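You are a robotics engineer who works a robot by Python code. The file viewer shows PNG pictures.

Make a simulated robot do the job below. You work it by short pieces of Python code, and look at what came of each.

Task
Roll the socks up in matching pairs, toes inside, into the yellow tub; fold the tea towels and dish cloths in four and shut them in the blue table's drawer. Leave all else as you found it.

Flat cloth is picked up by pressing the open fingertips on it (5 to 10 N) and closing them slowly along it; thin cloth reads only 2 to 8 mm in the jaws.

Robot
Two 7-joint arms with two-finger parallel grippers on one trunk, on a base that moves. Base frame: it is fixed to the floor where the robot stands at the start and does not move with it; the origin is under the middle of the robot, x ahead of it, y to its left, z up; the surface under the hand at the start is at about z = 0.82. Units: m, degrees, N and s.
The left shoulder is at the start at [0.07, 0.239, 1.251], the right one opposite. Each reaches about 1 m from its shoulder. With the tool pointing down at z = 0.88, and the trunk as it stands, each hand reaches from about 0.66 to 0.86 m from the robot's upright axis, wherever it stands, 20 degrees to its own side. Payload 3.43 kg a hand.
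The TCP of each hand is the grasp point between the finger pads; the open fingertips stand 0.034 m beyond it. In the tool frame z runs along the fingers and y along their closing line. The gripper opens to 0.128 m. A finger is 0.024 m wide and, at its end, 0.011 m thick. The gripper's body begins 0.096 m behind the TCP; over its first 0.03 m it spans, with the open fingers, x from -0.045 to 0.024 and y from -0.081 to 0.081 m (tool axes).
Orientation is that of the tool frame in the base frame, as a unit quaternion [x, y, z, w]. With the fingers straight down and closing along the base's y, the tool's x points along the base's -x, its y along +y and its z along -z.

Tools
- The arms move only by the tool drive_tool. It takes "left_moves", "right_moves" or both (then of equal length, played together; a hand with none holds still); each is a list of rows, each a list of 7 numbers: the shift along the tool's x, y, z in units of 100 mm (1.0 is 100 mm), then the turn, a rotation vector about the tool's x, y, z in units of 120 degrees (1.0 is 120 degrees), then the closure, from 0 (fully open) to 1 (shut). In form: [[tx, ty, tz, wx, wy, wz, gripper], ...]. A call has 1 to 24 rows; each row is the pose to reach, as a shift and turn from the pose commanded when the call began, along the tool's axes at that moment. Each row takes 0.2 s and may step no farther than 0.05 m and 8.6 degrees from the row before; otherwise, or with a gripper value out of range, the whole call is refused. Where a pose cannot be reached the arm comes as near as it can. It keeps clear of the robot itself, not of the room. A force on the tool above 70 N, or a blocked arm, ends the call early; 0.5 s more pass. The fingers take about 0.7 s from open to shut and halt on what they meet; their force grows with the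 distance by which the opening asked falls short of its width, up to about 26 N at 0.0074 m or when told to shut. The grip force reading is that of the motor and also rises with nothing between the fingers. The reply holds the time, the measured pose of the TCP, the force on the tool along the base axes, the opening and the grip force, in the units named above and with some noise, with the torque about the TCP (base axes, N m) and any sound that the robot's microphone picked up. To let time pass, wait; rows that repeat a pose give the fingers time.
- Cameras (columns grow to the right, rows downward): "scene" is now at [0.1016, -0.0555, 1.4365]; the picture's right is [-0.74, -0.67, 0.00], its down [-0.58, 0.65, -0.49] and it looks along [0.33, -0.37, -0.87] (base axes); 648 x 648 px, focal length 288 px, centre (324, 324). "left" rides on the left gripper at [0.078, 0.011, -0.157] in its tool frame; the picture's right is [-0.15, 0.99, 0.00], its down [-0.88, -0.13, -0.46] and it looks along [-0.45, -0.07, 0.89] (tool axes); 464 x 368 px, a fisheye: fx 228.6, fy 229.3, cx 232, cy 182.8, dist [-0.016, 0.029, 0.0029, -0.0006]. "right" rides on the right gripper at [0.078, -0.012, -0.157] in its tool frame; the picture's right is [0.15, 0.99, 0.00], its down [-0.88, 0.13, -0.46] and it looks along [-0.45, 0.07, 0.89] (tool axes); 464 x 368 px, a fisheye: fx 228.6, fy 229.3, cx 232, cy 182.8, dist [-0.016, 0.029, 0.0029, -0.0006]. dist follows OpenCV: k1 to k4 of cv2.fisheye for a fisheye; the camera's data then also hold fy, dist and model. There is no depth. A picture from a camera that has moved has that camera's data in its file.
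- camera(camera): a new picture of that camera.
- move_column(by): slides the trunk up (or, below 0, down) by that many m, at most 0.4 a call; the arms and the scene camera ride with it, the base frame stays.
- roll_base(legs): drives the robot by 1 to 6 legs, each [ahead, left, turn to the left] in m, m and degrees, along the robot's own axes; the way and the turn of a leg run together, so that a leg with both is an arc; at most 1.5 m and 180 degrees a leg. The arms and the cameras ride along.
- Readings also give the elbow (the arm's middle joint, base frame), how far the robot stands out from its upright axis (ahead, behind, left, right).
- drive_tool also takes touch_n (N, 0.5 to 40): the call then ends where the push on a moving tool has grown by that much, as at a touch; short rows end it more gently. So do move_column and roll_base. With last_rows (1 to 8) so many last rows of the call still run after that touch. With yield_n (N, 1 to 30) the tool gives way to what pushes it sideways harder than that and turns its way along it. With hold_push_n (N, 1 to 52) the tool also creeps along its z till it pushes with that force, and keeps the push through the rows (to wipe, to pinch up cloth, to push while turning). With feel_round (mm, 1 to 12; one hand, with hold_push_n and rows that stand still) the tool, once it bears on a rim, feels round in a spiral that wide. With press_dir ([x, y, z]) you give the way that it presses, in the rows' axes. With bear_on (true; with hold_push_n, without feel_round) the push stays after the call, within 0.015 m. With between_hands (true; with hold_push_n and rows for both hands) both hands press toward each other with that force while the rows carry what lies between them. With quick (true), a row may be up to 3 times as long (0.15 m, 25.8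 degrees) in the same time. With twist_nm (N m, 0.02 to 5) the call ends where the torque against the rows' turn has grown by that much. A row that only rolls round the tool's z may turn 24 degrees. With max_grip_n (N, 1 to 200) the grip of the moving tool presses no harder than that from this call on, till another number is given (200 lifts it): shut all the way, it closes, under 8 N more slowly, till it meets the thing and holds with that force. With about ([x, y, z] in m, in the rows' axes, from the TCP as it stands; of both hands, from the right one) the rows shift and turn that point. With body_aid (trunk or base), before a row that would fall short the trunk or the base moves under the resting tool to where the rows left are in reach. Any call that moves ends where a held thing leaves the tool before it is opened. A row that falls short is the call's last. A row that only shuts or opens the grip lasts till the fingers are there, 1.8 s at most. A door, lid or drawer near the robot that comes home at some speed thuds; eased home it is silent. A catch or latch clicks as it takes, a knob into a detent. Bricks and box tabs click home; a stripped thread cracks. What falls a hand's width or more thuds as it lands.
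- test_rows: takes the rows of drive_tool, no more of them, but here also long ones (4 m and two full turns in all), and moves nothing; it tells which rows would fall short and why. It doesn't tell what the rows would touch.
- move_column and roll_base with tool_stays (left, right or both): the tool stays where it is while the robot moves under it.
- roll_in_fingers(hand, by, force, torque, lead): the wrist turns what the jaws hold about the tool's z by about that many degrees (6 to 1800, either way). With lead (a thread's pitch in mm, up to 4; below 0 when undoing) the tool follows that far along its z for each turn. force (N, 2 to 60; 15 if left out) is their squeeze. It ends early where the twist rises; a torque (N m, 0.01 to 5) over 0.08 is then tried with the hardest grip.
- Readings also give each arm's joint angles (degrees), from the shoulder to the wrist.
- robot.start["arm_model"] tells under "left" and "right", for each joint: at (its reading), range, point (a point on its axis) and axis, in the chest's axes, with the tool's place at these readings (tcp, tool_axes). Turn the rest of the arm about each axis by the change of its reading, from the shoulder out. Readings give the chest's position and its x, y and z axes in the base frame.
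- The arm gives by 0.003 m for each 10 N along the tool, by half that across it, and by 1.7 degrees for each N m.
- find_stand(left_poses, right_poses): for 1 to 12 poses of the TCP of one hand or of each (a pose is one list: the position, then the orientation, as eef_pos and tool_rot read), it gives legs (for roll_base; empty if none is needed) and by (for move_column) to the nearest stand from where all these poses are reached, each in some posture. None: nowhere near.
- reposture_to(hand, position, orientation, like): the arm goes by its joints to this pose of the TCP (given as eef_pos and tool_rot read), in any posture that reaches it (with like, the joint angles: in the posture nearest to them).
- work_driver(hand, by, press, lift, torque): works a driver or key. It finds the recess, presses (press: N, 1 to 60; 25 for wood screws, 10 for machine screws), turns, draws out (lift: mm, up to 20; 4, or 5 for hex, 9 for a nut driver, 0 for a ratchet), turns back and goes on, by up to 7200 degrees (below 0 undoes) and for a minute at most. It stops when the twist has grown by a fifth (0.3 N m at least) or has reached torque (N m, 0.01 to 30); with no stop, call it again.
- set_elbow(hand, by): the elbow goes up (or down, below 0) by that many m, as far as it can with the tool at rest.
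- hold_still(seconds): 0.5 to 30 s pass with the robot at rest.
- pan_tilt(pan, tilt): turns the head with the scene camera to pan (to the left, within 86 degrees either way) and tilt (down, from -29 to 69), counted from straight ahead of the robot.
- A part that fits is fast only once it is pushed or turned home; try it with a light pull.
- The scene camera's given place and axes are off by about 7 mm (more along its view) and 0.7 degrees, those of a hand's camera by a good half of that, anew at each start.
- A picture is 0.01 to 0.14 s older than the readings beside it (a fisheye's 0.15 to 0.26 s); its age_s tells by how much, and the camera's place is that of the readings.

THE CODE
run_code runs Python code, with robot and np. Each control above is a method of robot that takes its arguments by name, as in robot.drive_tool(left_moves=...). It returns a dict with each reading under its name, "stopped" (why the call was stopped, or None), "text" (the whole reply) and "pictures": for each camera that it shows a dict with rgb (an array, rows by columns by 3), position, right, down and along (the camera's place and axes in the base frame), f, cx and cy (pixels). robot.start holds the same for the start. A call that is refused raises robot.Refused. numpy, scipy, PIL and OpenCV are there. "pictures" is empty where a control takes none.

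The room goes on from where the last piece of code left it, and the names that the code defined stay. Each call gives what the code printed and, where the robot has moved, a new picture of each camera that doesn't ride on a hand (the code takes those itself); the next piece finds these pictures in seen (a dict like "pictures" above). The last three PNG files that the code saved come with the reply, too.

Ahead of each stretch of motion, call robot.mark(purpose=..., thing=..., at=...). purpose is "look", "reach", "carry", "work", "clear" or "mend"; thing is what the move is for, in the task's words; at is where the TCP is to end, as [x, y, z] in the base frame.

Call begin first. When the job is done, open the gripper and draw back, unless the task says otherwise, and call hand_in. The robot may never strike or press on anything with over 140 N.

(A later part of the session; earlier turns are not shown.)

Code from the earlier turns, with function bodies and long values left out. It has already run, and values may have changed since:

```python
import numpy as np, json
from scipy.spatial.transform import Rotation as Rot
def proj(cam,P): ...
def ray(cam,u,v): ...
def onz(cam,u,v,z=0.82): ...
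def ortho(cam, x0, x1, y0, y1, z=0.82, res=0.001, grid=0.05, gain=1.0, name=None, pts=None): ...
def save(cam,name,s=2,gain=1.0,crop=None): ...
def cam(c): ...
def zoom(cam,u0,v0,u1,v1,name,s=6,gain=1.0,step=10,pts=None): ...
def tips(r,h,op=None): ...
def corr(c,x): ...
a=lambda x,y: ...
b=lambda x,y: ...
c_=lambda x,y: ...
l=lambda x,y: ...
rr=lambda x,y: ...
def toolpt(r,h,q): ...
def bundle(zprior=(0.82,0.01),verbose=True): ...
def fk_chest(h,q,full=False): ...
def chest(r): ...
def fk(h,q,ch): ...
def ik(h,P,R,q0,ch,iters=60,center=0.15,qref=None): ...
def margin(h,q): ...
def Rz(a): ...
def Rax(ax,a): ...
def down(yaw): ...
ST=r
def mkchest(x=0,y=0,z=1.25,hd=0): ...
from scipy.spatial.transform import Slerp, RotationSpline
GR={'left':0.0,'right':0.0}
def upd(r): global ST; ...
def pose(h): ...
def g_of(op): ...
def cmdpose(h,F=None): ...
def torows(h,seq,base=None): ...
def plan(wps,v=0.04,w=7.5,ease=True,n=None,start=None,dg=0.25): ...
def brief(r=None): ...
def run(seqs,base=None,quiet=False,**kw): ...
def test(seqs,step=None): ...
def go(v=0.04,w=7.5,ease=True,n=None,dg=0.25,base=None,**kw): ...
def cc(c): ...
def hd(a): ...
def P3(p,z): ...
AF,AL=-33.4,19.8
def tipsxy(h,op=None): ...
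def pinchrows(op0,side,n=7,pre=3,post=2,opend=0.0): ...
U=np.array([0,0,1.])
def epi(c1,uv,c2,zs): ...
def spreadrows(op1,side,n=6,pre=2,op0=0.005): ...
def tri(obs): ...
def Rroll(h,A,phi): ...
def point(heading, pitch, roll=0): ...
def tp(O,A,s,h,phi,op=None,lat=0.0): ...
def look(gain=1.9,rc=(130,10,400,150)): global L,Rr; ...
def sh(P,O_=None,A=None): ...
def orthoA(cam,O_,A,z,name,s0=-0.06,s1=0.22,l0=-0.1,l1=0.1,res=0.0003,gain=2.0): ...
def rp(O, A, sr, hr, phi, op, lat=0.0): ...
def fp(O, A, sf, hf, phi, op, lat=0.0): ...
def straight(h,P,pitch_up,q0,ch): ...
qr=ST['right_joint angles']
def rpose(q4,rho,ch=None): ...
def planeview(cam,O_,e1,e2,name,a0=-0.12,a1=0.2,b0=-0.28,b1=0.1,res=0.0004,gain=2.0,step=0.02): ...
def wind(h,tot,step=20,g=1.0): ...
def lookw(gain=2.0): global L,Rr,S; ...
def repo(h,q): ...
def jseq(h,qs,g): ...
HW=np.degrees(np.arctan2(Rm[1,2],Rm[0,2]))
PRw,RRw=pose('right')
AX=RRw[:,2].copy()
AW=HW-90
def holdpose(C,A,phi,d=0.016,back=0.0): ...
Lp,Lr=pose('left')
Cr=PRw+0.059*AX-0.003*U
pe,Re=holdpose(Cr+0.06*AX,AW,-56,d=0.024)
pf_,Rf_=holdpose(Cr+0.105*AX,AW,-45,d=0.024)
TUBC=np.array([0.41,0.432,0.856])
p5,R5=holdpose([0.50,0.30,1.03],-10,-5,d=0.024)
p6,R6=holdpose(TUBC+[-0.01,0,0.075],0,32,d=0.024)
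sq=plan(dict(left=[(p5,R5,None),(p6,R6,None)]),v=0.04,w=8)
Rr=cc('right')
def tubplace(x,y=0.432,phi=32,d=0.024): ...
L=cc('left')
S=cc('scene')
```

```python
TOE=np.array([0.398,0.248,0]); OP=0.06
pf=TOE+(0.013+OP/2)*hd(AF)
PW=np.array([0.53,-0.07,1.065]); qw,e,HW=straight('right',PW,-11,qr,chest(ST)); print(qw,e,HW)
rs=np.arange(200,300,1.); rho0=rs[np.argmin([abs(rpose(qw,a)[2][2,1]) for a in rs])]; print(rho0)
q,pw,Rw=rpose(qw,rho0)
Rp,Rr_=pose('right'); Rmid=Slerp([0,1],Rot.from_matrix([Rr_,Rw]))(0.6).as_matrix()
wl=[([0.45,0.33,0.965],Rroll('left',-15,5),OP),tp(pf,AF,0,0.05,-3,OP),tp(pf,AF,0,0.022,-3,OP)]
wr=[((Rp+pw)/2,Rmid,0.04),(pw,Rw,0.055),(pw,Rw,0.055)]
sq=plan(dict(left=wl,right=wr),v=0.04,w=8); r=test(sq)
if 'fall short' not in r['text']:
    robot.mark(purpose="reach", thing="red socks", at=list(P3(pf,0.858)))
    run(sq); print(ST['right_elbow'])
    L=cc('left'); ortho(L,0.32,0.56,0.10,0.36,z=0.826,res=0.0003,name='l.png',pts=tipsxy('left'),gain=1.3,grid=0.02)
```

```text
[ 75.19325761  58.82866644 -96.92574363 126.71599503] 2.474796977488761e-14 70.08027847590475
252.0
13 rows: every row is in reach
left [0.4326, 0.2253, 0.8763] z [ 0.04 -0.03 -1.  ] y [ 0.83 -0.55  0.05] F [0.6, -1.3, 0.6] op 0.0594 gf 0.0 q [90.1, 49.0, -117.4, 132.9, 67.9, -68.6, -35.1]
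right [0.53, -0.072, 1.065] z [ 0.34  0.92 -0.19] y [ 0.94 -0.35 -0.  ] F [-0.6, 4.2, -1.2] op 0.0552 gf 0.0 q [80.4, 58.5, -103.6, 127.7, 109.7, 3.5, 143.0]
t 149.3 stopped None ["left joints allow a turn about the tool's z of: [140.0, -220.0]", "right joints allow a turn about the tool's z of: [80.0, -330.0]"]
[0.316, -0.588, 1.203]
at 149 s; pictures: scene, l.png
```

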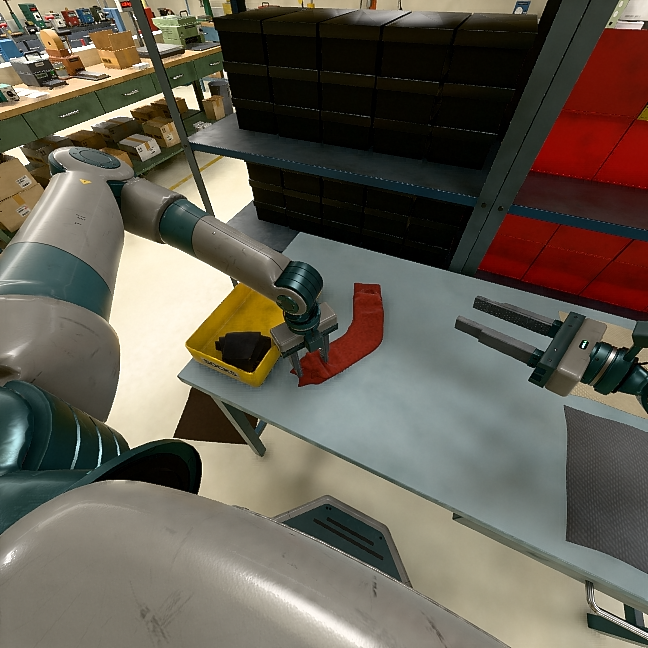

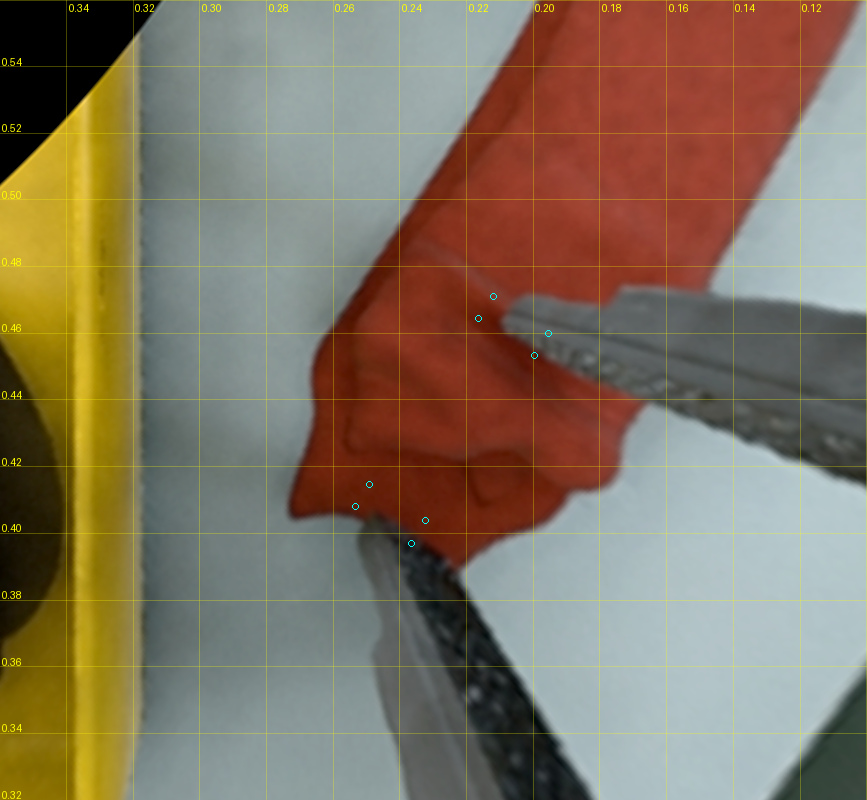

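```python
go(left=[tp(pf,AF,0.004,0.0045,-3,OP)],n=3,quiet=True)
robot.mark(purpose="work", thing="red socks", at=list(P3(pf+0.03*hd(AF),0.858)))
r=upd(robot.drive_tool(left_moves=pinchrows(OP,+1,n=7,pre=4,post=3),hold_push_n=9)); brief(); GR['left']=1.
L=cc('left'); zoom(L,130,80,330,250,'l.png',s=5,gain=1.4,step=0)
```

```text
left [0.4593, 0.2078, 0.8575] z [ 0.04 -0.03 -1.  ] y [ 0.83 -0.55  0.05] F [-2.5, -0.3, 10.1] op 0.0075 gf 3.5 q [87.8, 45.1, -116.4, 127.0, 68.4, -67.1, -36.7]
right [0.5294, -0.0722, 1.0652] z [ 0.34  0.92 -0.19] y [ 0.94 -0.34 -0.  ] F [-0.8, 4.1, -1.0] op 0.0552 gf 0.0 q [80.4, 58.5, -103.5, 127.6, 109.7, 3.4, 143.0]
t 153.3 stopped None ['left_mean force: [-2.08, -0.23, 8.72]', 'right_mean force: [-0.74, 4.23, -1.15]', "left joints allow a turn about the tool's z of: [140.0, -220.0]"]
at 153 s; pictures: scene, l.png
```

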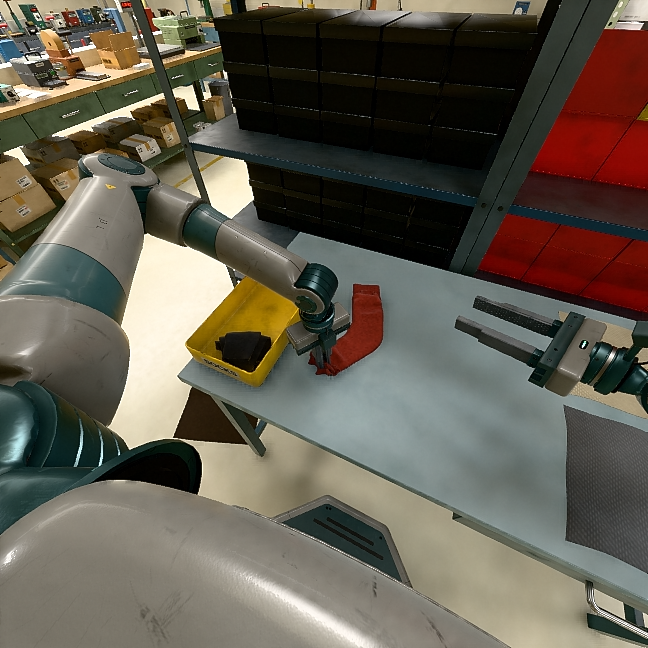

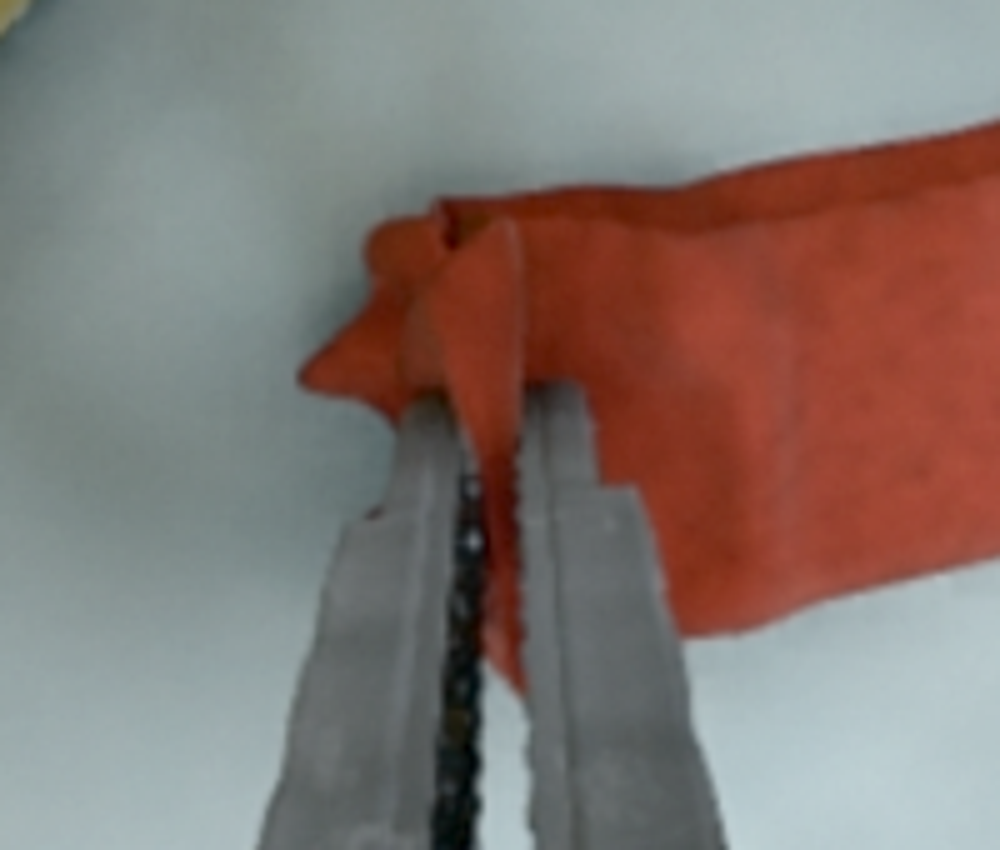

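```python
PRw,RRw=pose('right'); HW=np.degrees(np.arctan2(RRw[1,2],RRw[0,2])); RLp=down(HW-180)
Lp,Lr=pose('left')
robot.mark(purpose="carry", thing="red socks", at=list(PRw+0.10*hd(HW)+0.06*U))
go(left=[(Lp+0.04*U+0.005*hd(AF),Lr,None),(Lp+0.13*U+0.06*hd(AF),down(-119),None)],v=0.035,base={'left':cmdpose('left',[0,0,9])})
L=cc('left'); save(L,'l.png',gain=1.3); S=cc('scene'); zoom(S,280,260,420,400,'a.png',s=7,gain=1.3,step=0)
```

```text
left [0.5092, 0.1746, 0.9869] z [ 0.  0. -1.] y [ 0.87 -0.49  0.  ] F [0.1, -1.1, -0.2] op 0.0051 gf 25.4 q [100.8, 39.9, -108.5, 121.1, 91.1, -75.9, -39.4]
right [0.53, -0.0722, 1.065] z [ 0.34  0.92 -0.19] y [ 0.94 -0.34 -0.  ] F [-1.8, 2.9, -1.7] op 0.0552 gf 0.0 q [80.8, 58.5, -103.8, 127.8, 109.9, 3.6, 143.0]
t 155.1 stopped None ["left joints allow a turn about the tool's z of: [130.0, -210.0]"]
at 156 s; pictures: scene, l.png, a.png
```

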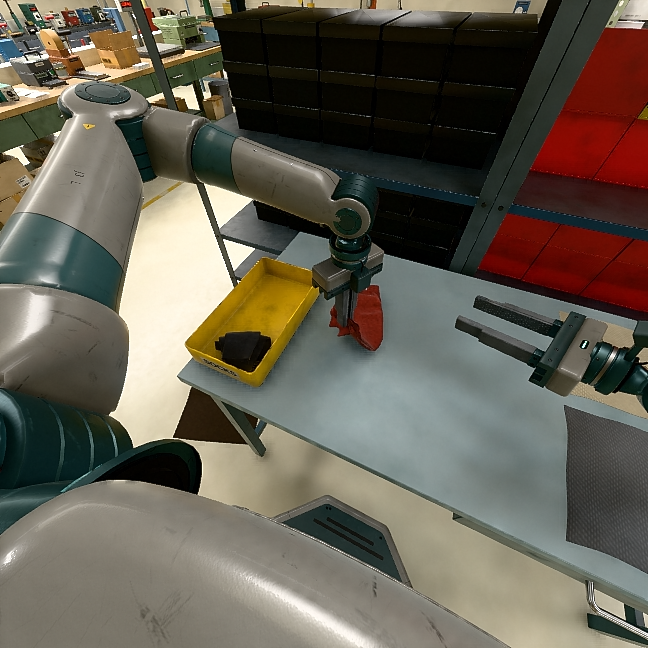

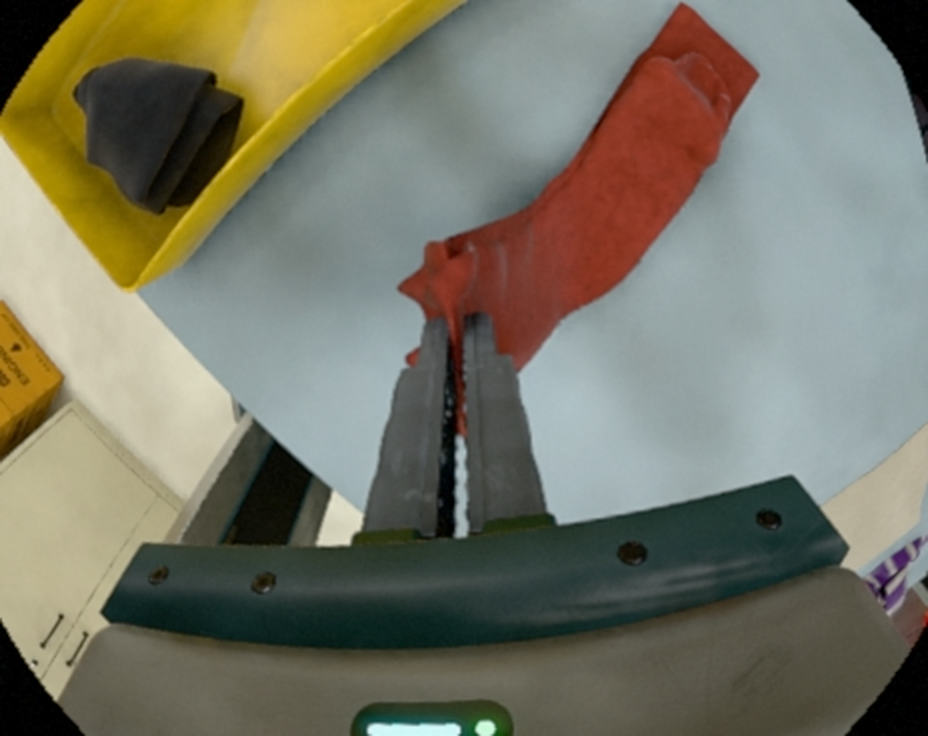

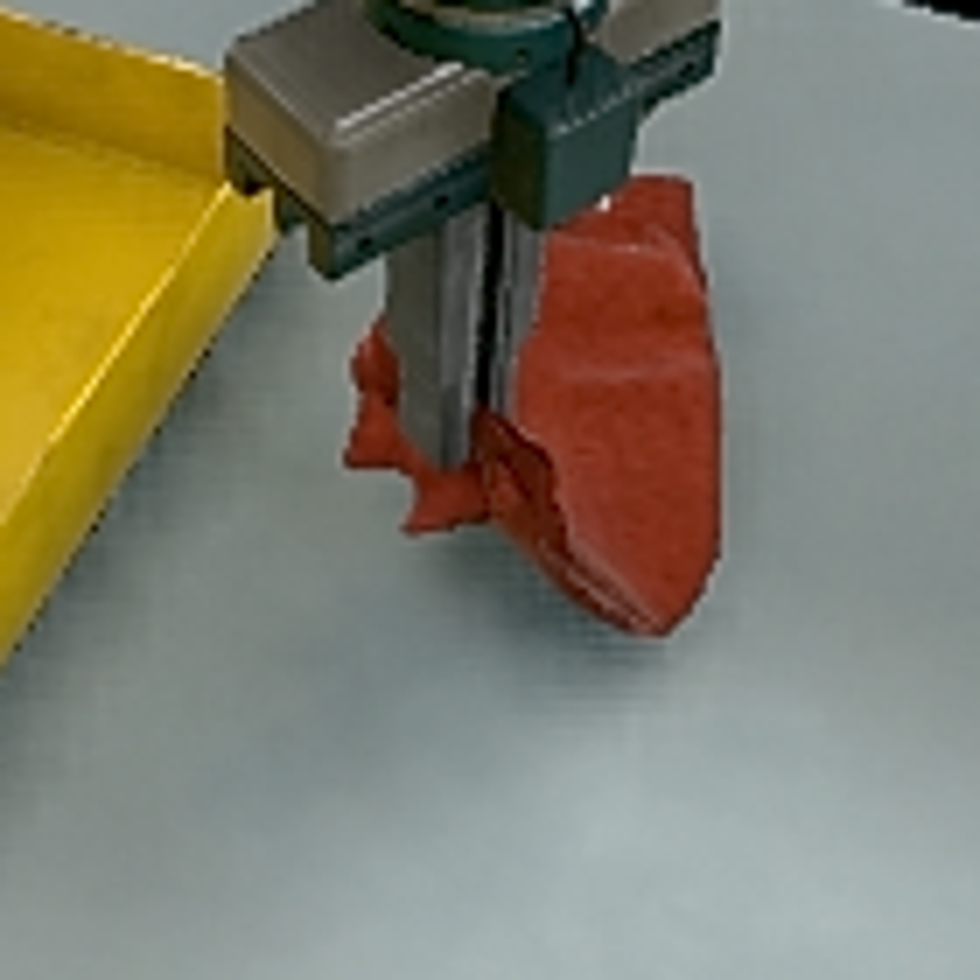

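```python
PLw=PRw+0.10*hd(HW)+0.060*U
sq=plan(dict(left=[(PRw+0.17*hd(HW)+0.04*U,RLp,None),(PLw,RLp,None)]),v=0.035); test(sq); run(sq)
def lookw(gain=1.3,b0=-0.22):
    global S,L,Rr
    S=cc('scene'); planeview(S,pose('right')[0],hd(HW),U,'a.png',a0=-0.14,a1=0.22,b0=b0,gain=gain)
    L=cc('left'); save(L,'l.png',gain=gain); Rr=cc('right'); save(Rr,'r.png',gain=gain)
lookw()
```

```text
8 rows: every row is in reach
left [0.5633, 0.0204, 1.125] z [-0.  0. -1.] y [ 0.94 -0.34 -0.  ] F [0.7, -0.5, -0.1] op 0.0048 gf 26.1 q [110.2, 18.5, -99.6, 100.0, 108.2, -84.0, -31.2]
right [0.5301, -0.0733, 1.0647] z [ 0.34  0.92 -0.19] y [ 0.94 -0.35 -0.  ] F [-1.5, 3.9, -1.4] op 0.0552 gf 0.0 q [81.0, 58.5, -104.0, 127.8, 110.0, 3.6, 143.0]
t 158.5 stopped None ["left joints allow a turn about the tool's z of: [140.0, -230.0]"]
at 159 s; pictures: scene, a.png, l.png, r.png
```

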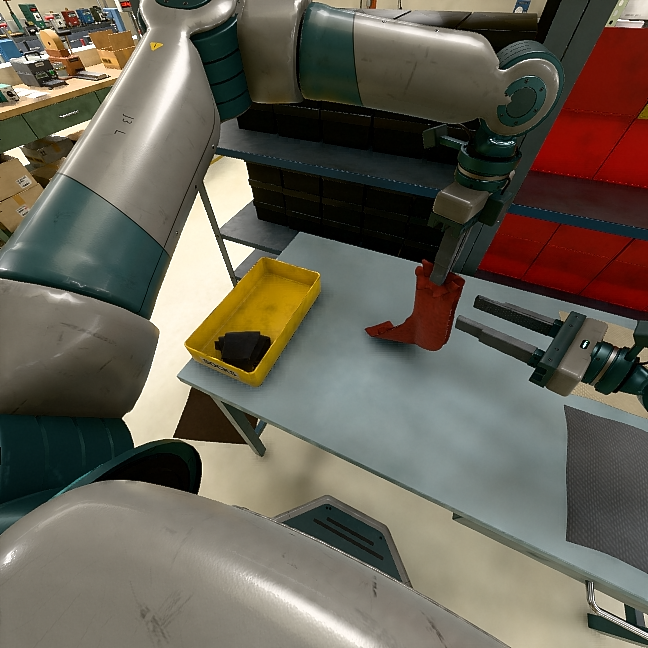

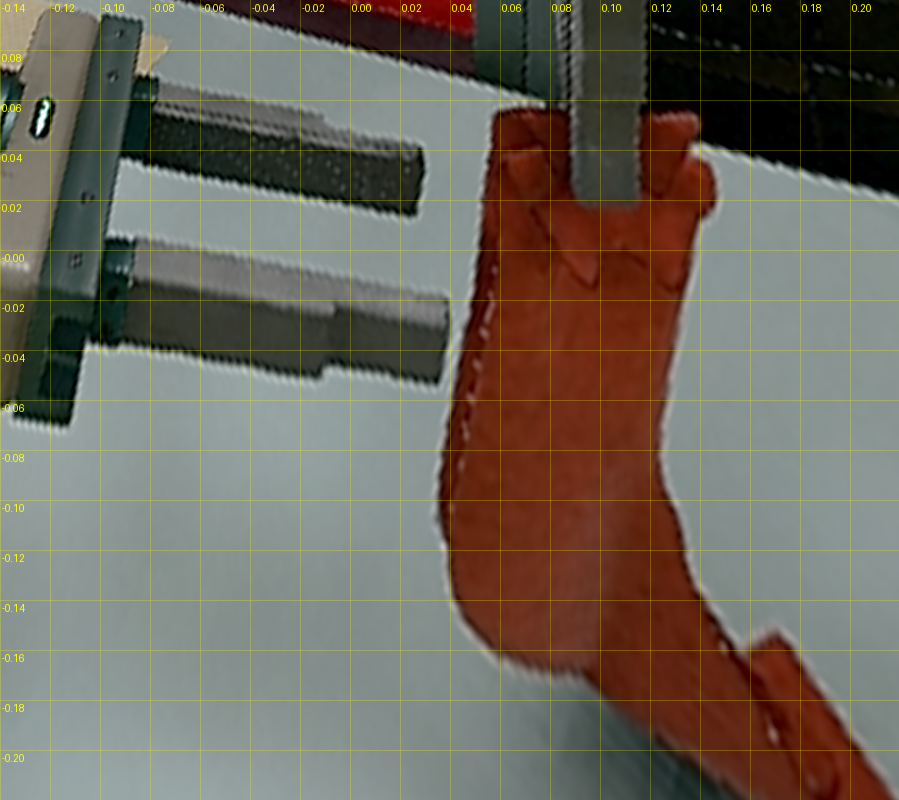

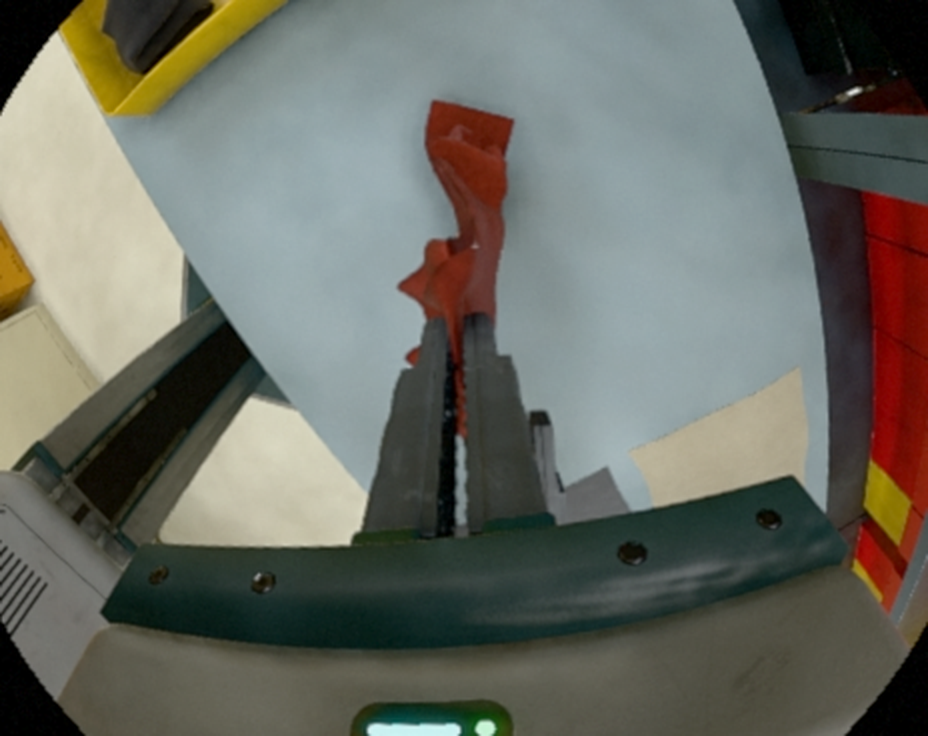

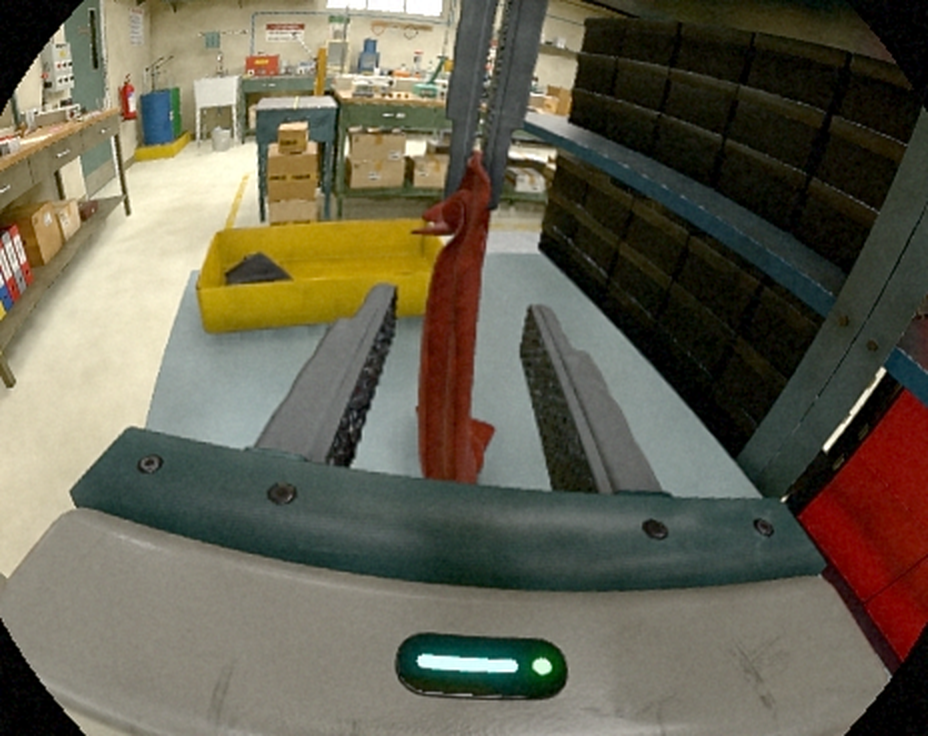

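```python
Rt=Rax(hd(HW-90),12)@RLp; print(Rt[:,2]@hd(HW))
tipT=PRw+0.029*hd(HW)+0.020*U; PLin=tipT-0.034*Rt[:,2]
sq=plan(dict(left=[(PLin,Rt,None)]),v=0.02); r=test(sq)
if 'fall short' not in r['text']:
    robot.mark(purpose="carry", thing="red socks", at=list(PLin))
    run(sq,quiet=True)
    robot.mark(purpose="reach", thing="red socks", at=list(pose('right')[0]))
    r=upd(robot.drive_tool(right_moves=[[0,0,0,0,0,0,1.0]])); GR['right']=1.; brief()
    if ST['right_opening']>0.003:
        Lp,_=pose('left')
        robot.mark(purpose="clear", thing="red socks", at=list(Lp+0.11*hd(HW)+0.045*U))
        go(left=[(Lp,None,0.03),(Lp+0.012*hd(HW)+0.04*U,None,0.05),(Lp+0.11*hd(HW)+0.045*U,RLp,0.07)],v=0.035)
lookw()
```

```text
0.20791169081775931
5 rows: every row is in reach
left [0.5373, -0.0508, 1.1189] z [ 0.08  0.19 -0.98] y [ 0.94 -0.34  0.01] F [3.1, -1.9, -1.5] op 0.0051 gf 26.3 q [113.3, 3.6, -102.8, 96.1, 107.3, -88.2, -22.1]
right [0.5297, -0.0725, 1.064] z [ 0.34  0.92 -0.19] y [ 0.94 -0.34 -0.  ] F [-3.8, 4.5, -0.4] op 0.006 gf 26.3 q [78.9, 58.5, -101.9, 127.6, 108.9, 2.9, 143.2]
t 165.8 stopped None ['left_mean force: [2.97, -1.77, -1.44]', 'right_mean force: [-3.4, 4.4, -0.36]', "right joints allow a turn about the tool's z of: [80.0, -330.0]"]
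left [0.5739, 0.0521, 1.1634] z [-0.  0. -1.] y [ 0.94 -0.34 -0.  ] F [-0.3, -1.2, -0.4] op 0.0702 gf 0.2 q [112.6, 21.9, -98.2, 98.4, 110.7, -87.7, -35.3]
right [0.5299, -0.0733, 1.0647] z [ 0.34  0.92 -0.19] y [ 0.94 -0.34  0.  ] F [-0.6, 3.7, -1.1] op 0.006 gf 26.8 q [80.3, 58.6, -103.3, 127.8, 109.4, 3.2, 143.1]
t 172.9 stopped None ["left joints allow a turn about the tool's z of: [140.0, -240.0]"]
at 173 s; pictures: scene, a.png, l.png, r.png
```

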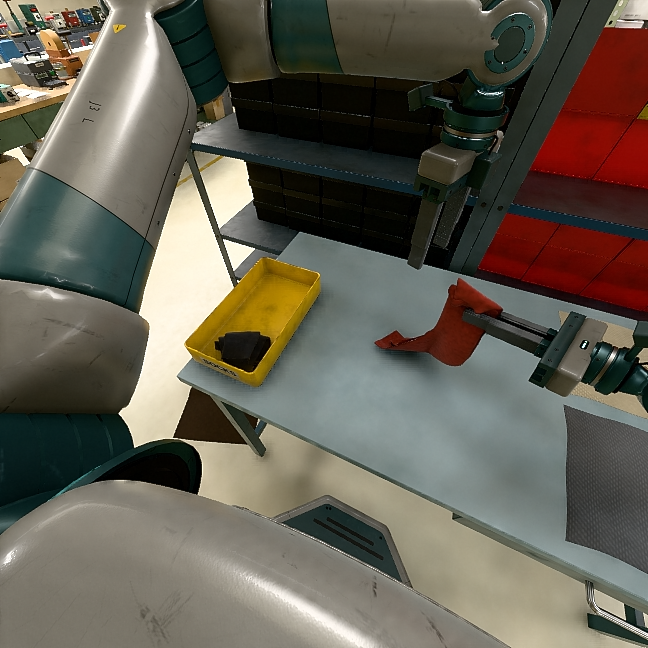

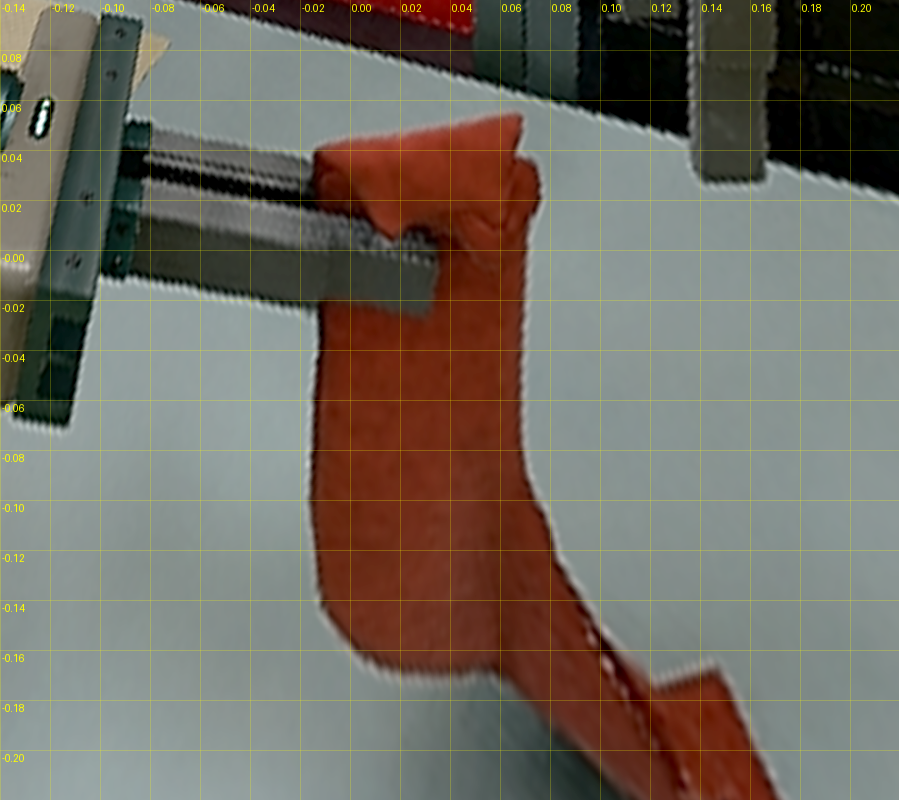

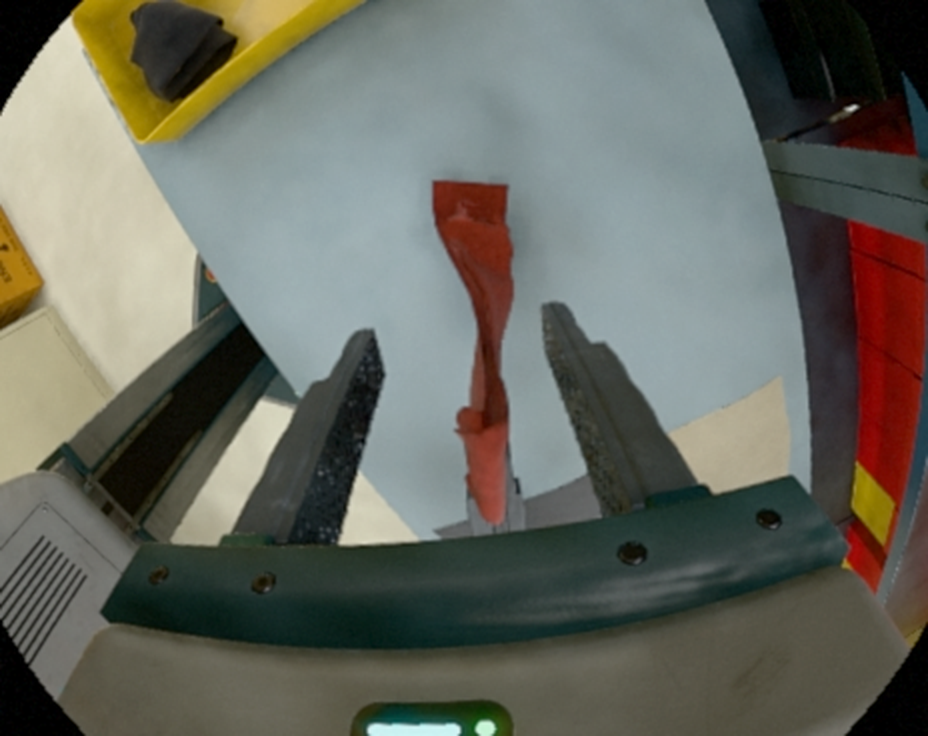

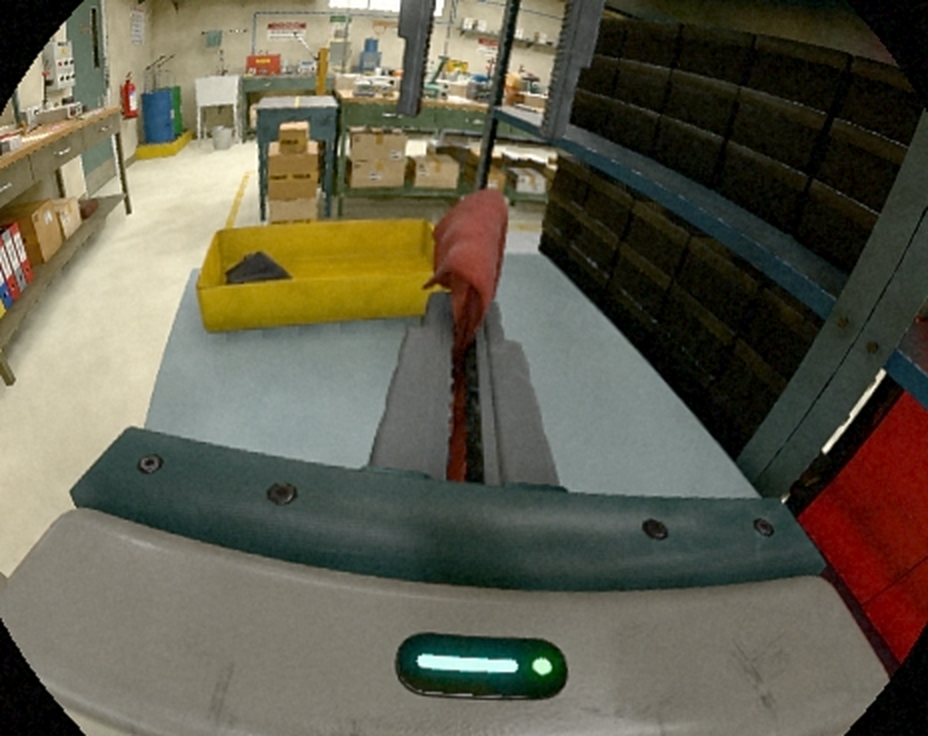

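```python
robot.mark(purpose="work", thing="red socks", at=list(pose('right')[0]))
wind('right',-260,step=18); print(ST['right_elbow']); lookw()
```

```text
left [0.5738, 0.0528, 1.1633] z [-0.  0. -1.] y [ 0.94 -0.34 -0.  ] F [-0.1, -1.3, -0.7] op 0.0702 gf 0.0 q [112.6, 22.0, -98.5, 98.6, 110.6, -87.4, -35.2]
right [0.5303, -0.0718, 1.0646] z [ 0.34  0.92 -0.19] y [-0.23 -0.12 -0.97] F [-1.4, 3.5, -0.9] op 0.0051 gf 26.0 q [96.4, 54.3, -124.7, 127.6, 96.9, 15.3, -101.1]
t 176.8 stopped None ["right joints allow a turn about the tool's z of: [340.0, -70.0]"]
[0.342, -0.572, 1.265]
at 178 s; pictures: scene, a.png, l.png, r.png
```

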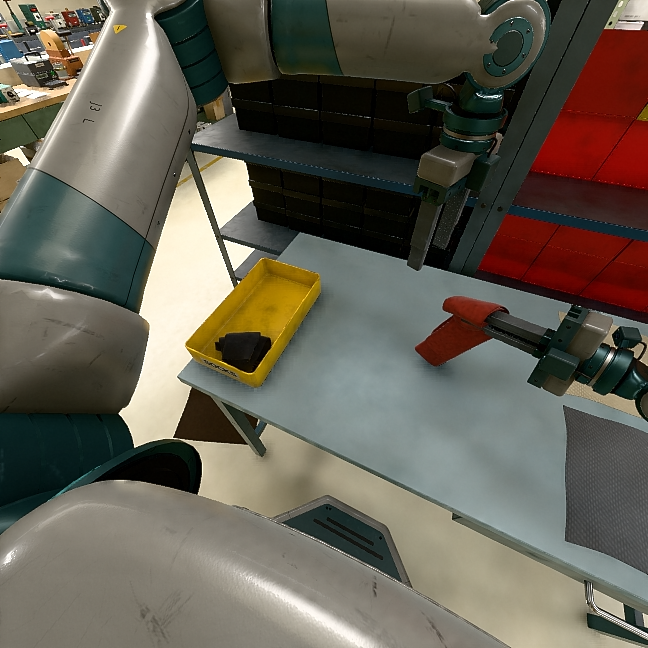

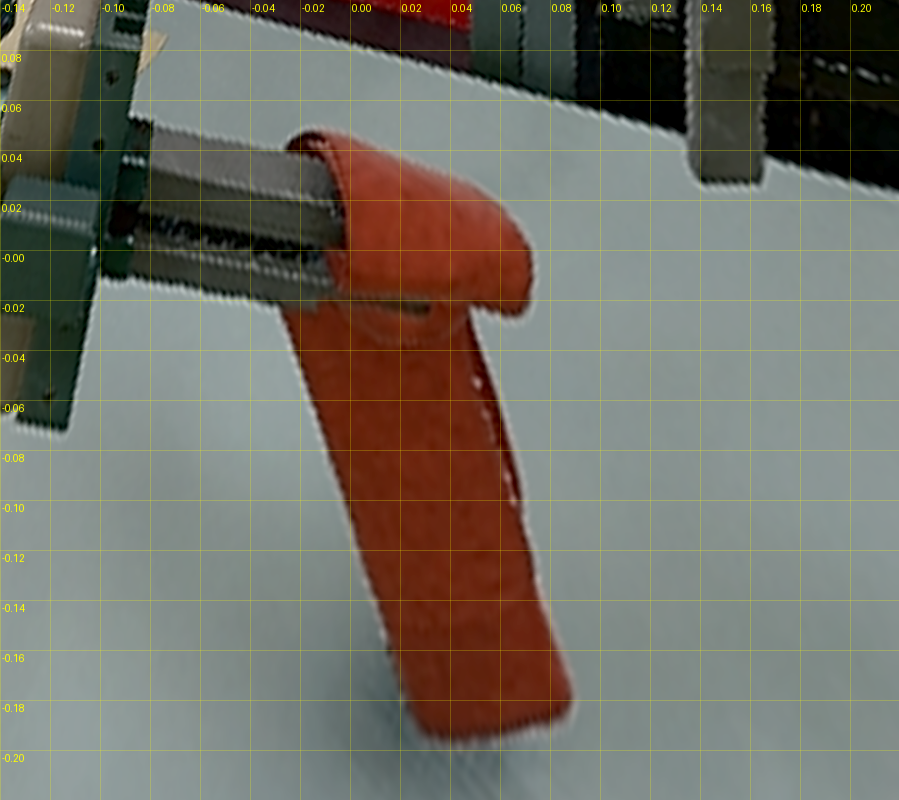

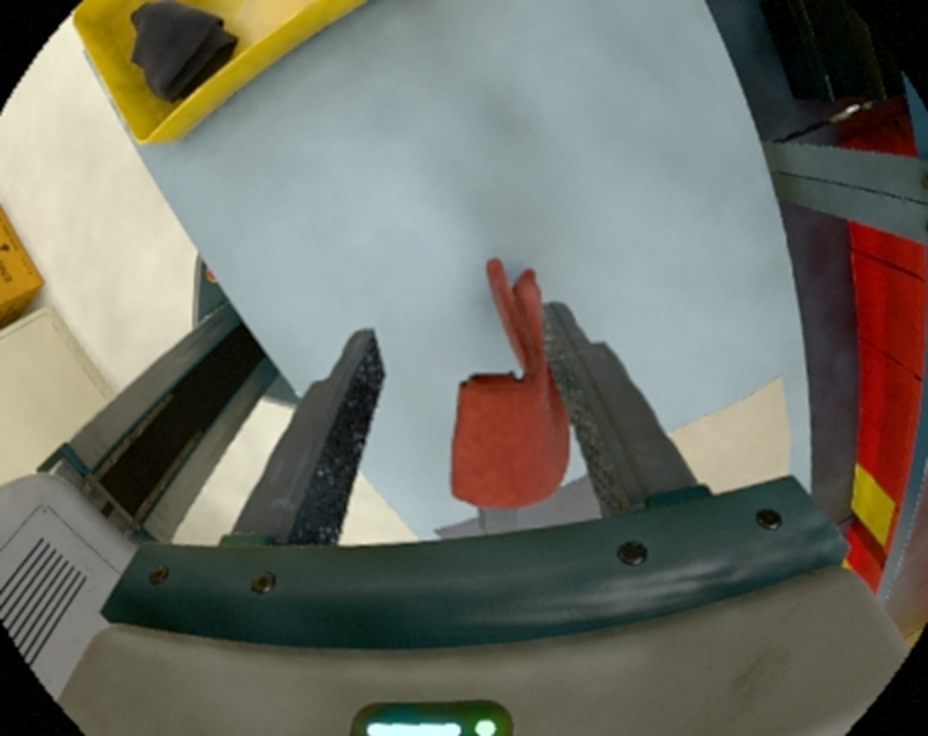

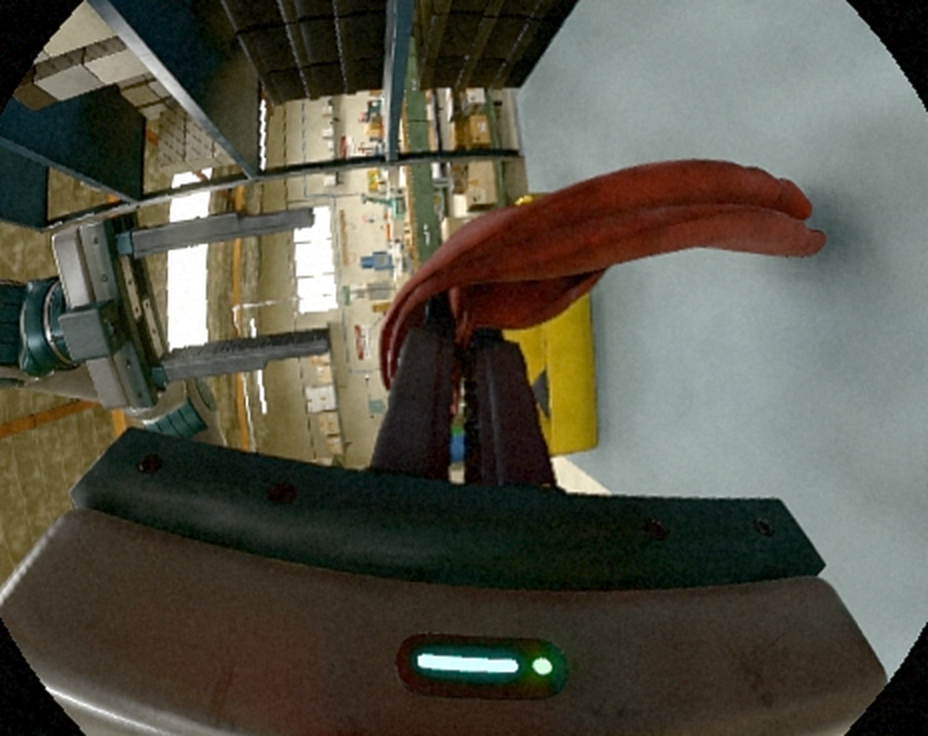

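```python
qw,e,HW=straight('right',np.array([0.535,-0.072,1.075]),5,qr,chest(ST)); print(qw,HW)
q,pw,Rw=rpose(qw,-50)
_,_,pts,_=fk_chest('right',q,True); ch=chest(ST); Ez=(ch[0]+ch[1]@pts[3])[2]
_,_,pts0,_=fk_chest('right',ST['right_joint angles'],True); print(Ez,(ch[0]+ch[1]@pts0[3])[2],ST['right_elbow'])
print(np.degrees(Rot.from_matrix(pose('right')[1].T@Rw).as_rotvec()))
sq=plan(dict(right=[(pw,Rw,None)]),w=8); r=test(sq)
if 'fall short' not in r['text']:
    robot.mark(purpose="work", thing="red socks", at=list(pw))
    run(sq)
    _,_,pts0,_=fk_chest('right',ST['right_joint angles'],True); dz=Ez-(ch[0]+ch[1]@pts0[3])[2]; print(dz)
    r=upd(robot.set_elbow(hand='right',by=float(dz))); brief()
lookw()
```

```text
[ 36.3625358   53.79302885 -58.42098284 126.60532608] 62.695279171558305
1.0423181832456876 1.2657902102934657 [0.342, -0.572, 1.265]
[ 15.81137725   8.45320745 -27.5370541 ]
6 rows: every row is in reach
left [0.5738, 0.053, 1.1634] z [-0.  0. -1.] y [ 0.94 -0.34 -0.  ] F [0.1, -1.7, -0.4] op 0.0702 gf 0.0 q [112.8, 22.0, -98.3, 98.4, 110.9, -87.7, -35.4]
right [0.534, -0.0719, 1.0752] z [0.46 0.89 0.09] y [ 0.32 -0.06 -0.94] F [-1.8, 5.3, -0.5] op 0.0051 gf 25.7 q [85.1, 54.0, -121.0, 127.7, 96.2, 34.8, -137.0]
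t 179.5 stopped None ["right joints allow a turn about the tool's z of: [310.0, -30.0]"]
-0.17144548067423537
left [0.5738, 0.053, 1.1632] z [-0.  0. -1.] y [ 0.94 -0.34 -0.  ] F [0.5, -1.2, -0.2] op 0.0702 gf 0.0 q [112.7, 22.0, -98.4, 98.4, 110.8, -87.6, -35.4]
right [0.5348, -0.0727, 1.0747] z [0.46 0.89 0.09] y [ 0.32 -0.06 -0.95] F [-1.1, 5.2, -1.3] op 0.0051 gf 25.9 q [38.3, 54.5, -61.0, 127.3, 103.0, 1.8, -152.8]
t 182.3 stopped None []
at 183 s; pictures: scene, a.png, l.png, r.png
```

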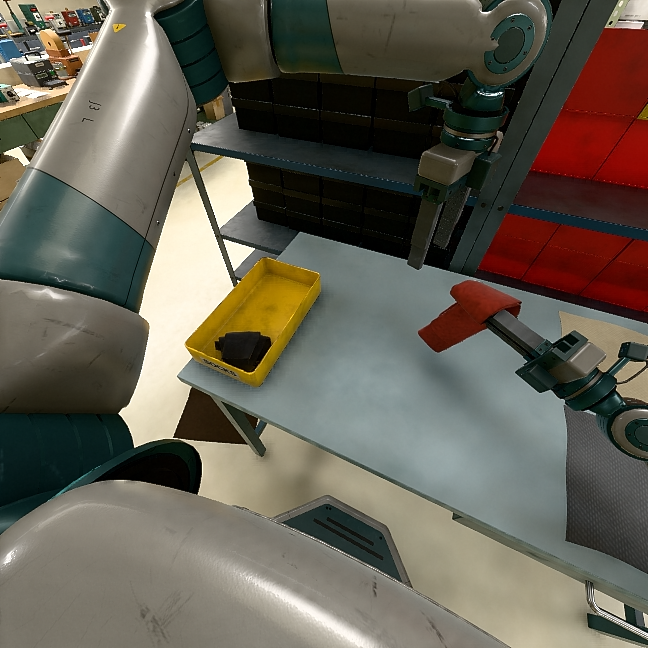

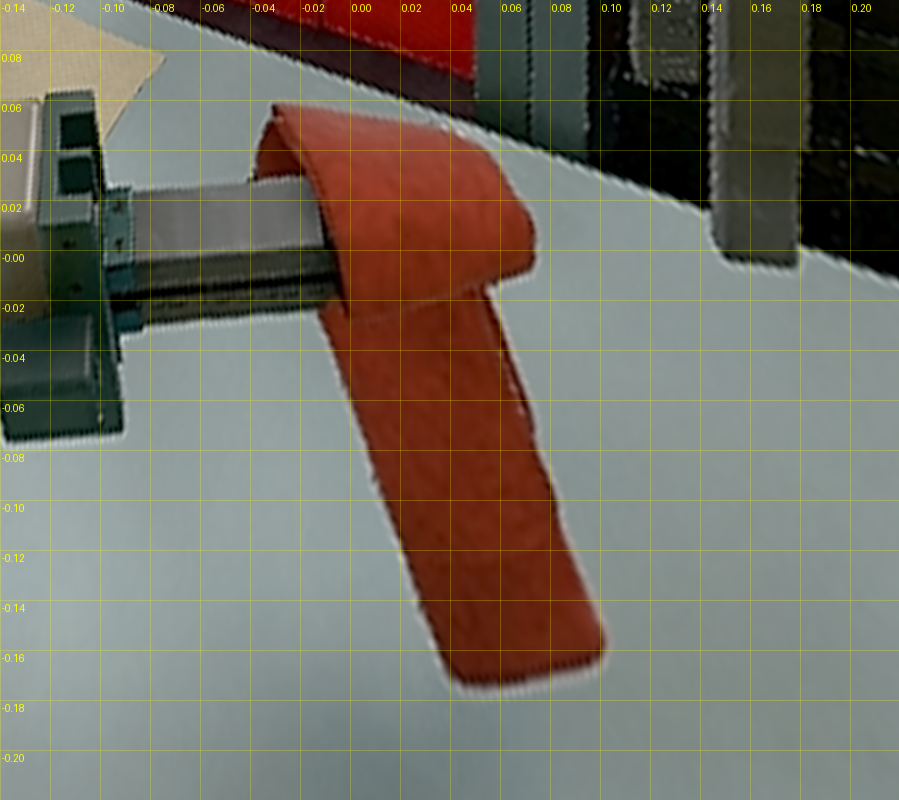

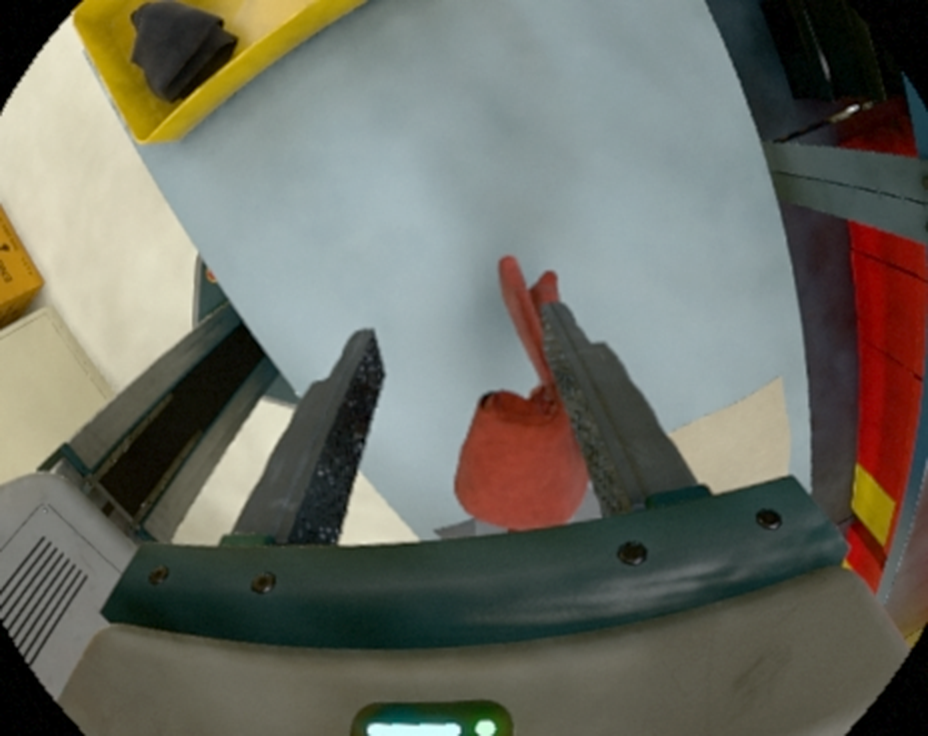

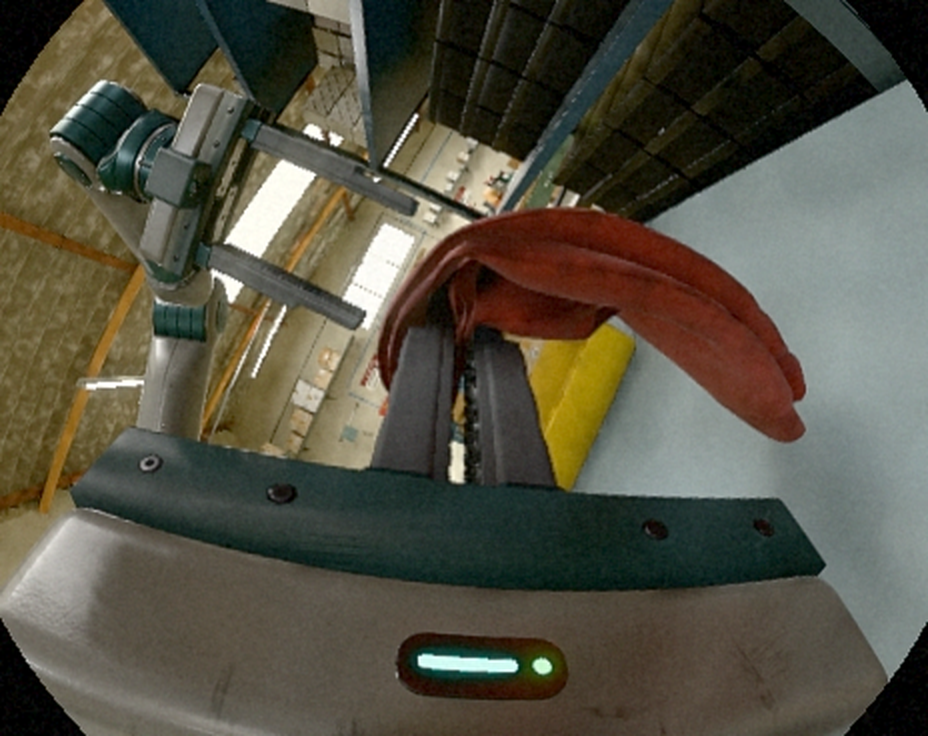

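```python
r=robot.test_rows(right_moves=[[0,0,0,0,0,-275*i/14/120,1] for i in range(1,15)]); print(r['text'])
if 'fall short' not in r['text']:
    wind('right',-275,step=18)
lookw()
```

```text
right hand would fall short: row 3, 4, 5, 6, 7, 8, 9, 10, 11 (row 3: joint 3, 7 at its end (1 is at the shoulder); short by 0.001 m and 18.0 degrees; another posture of the arm reaches the last pose; with body_aid the robot looks for a place from which the rows are in reach)
at 183 s; pictures: scene, a.png, l.png, r.png
```

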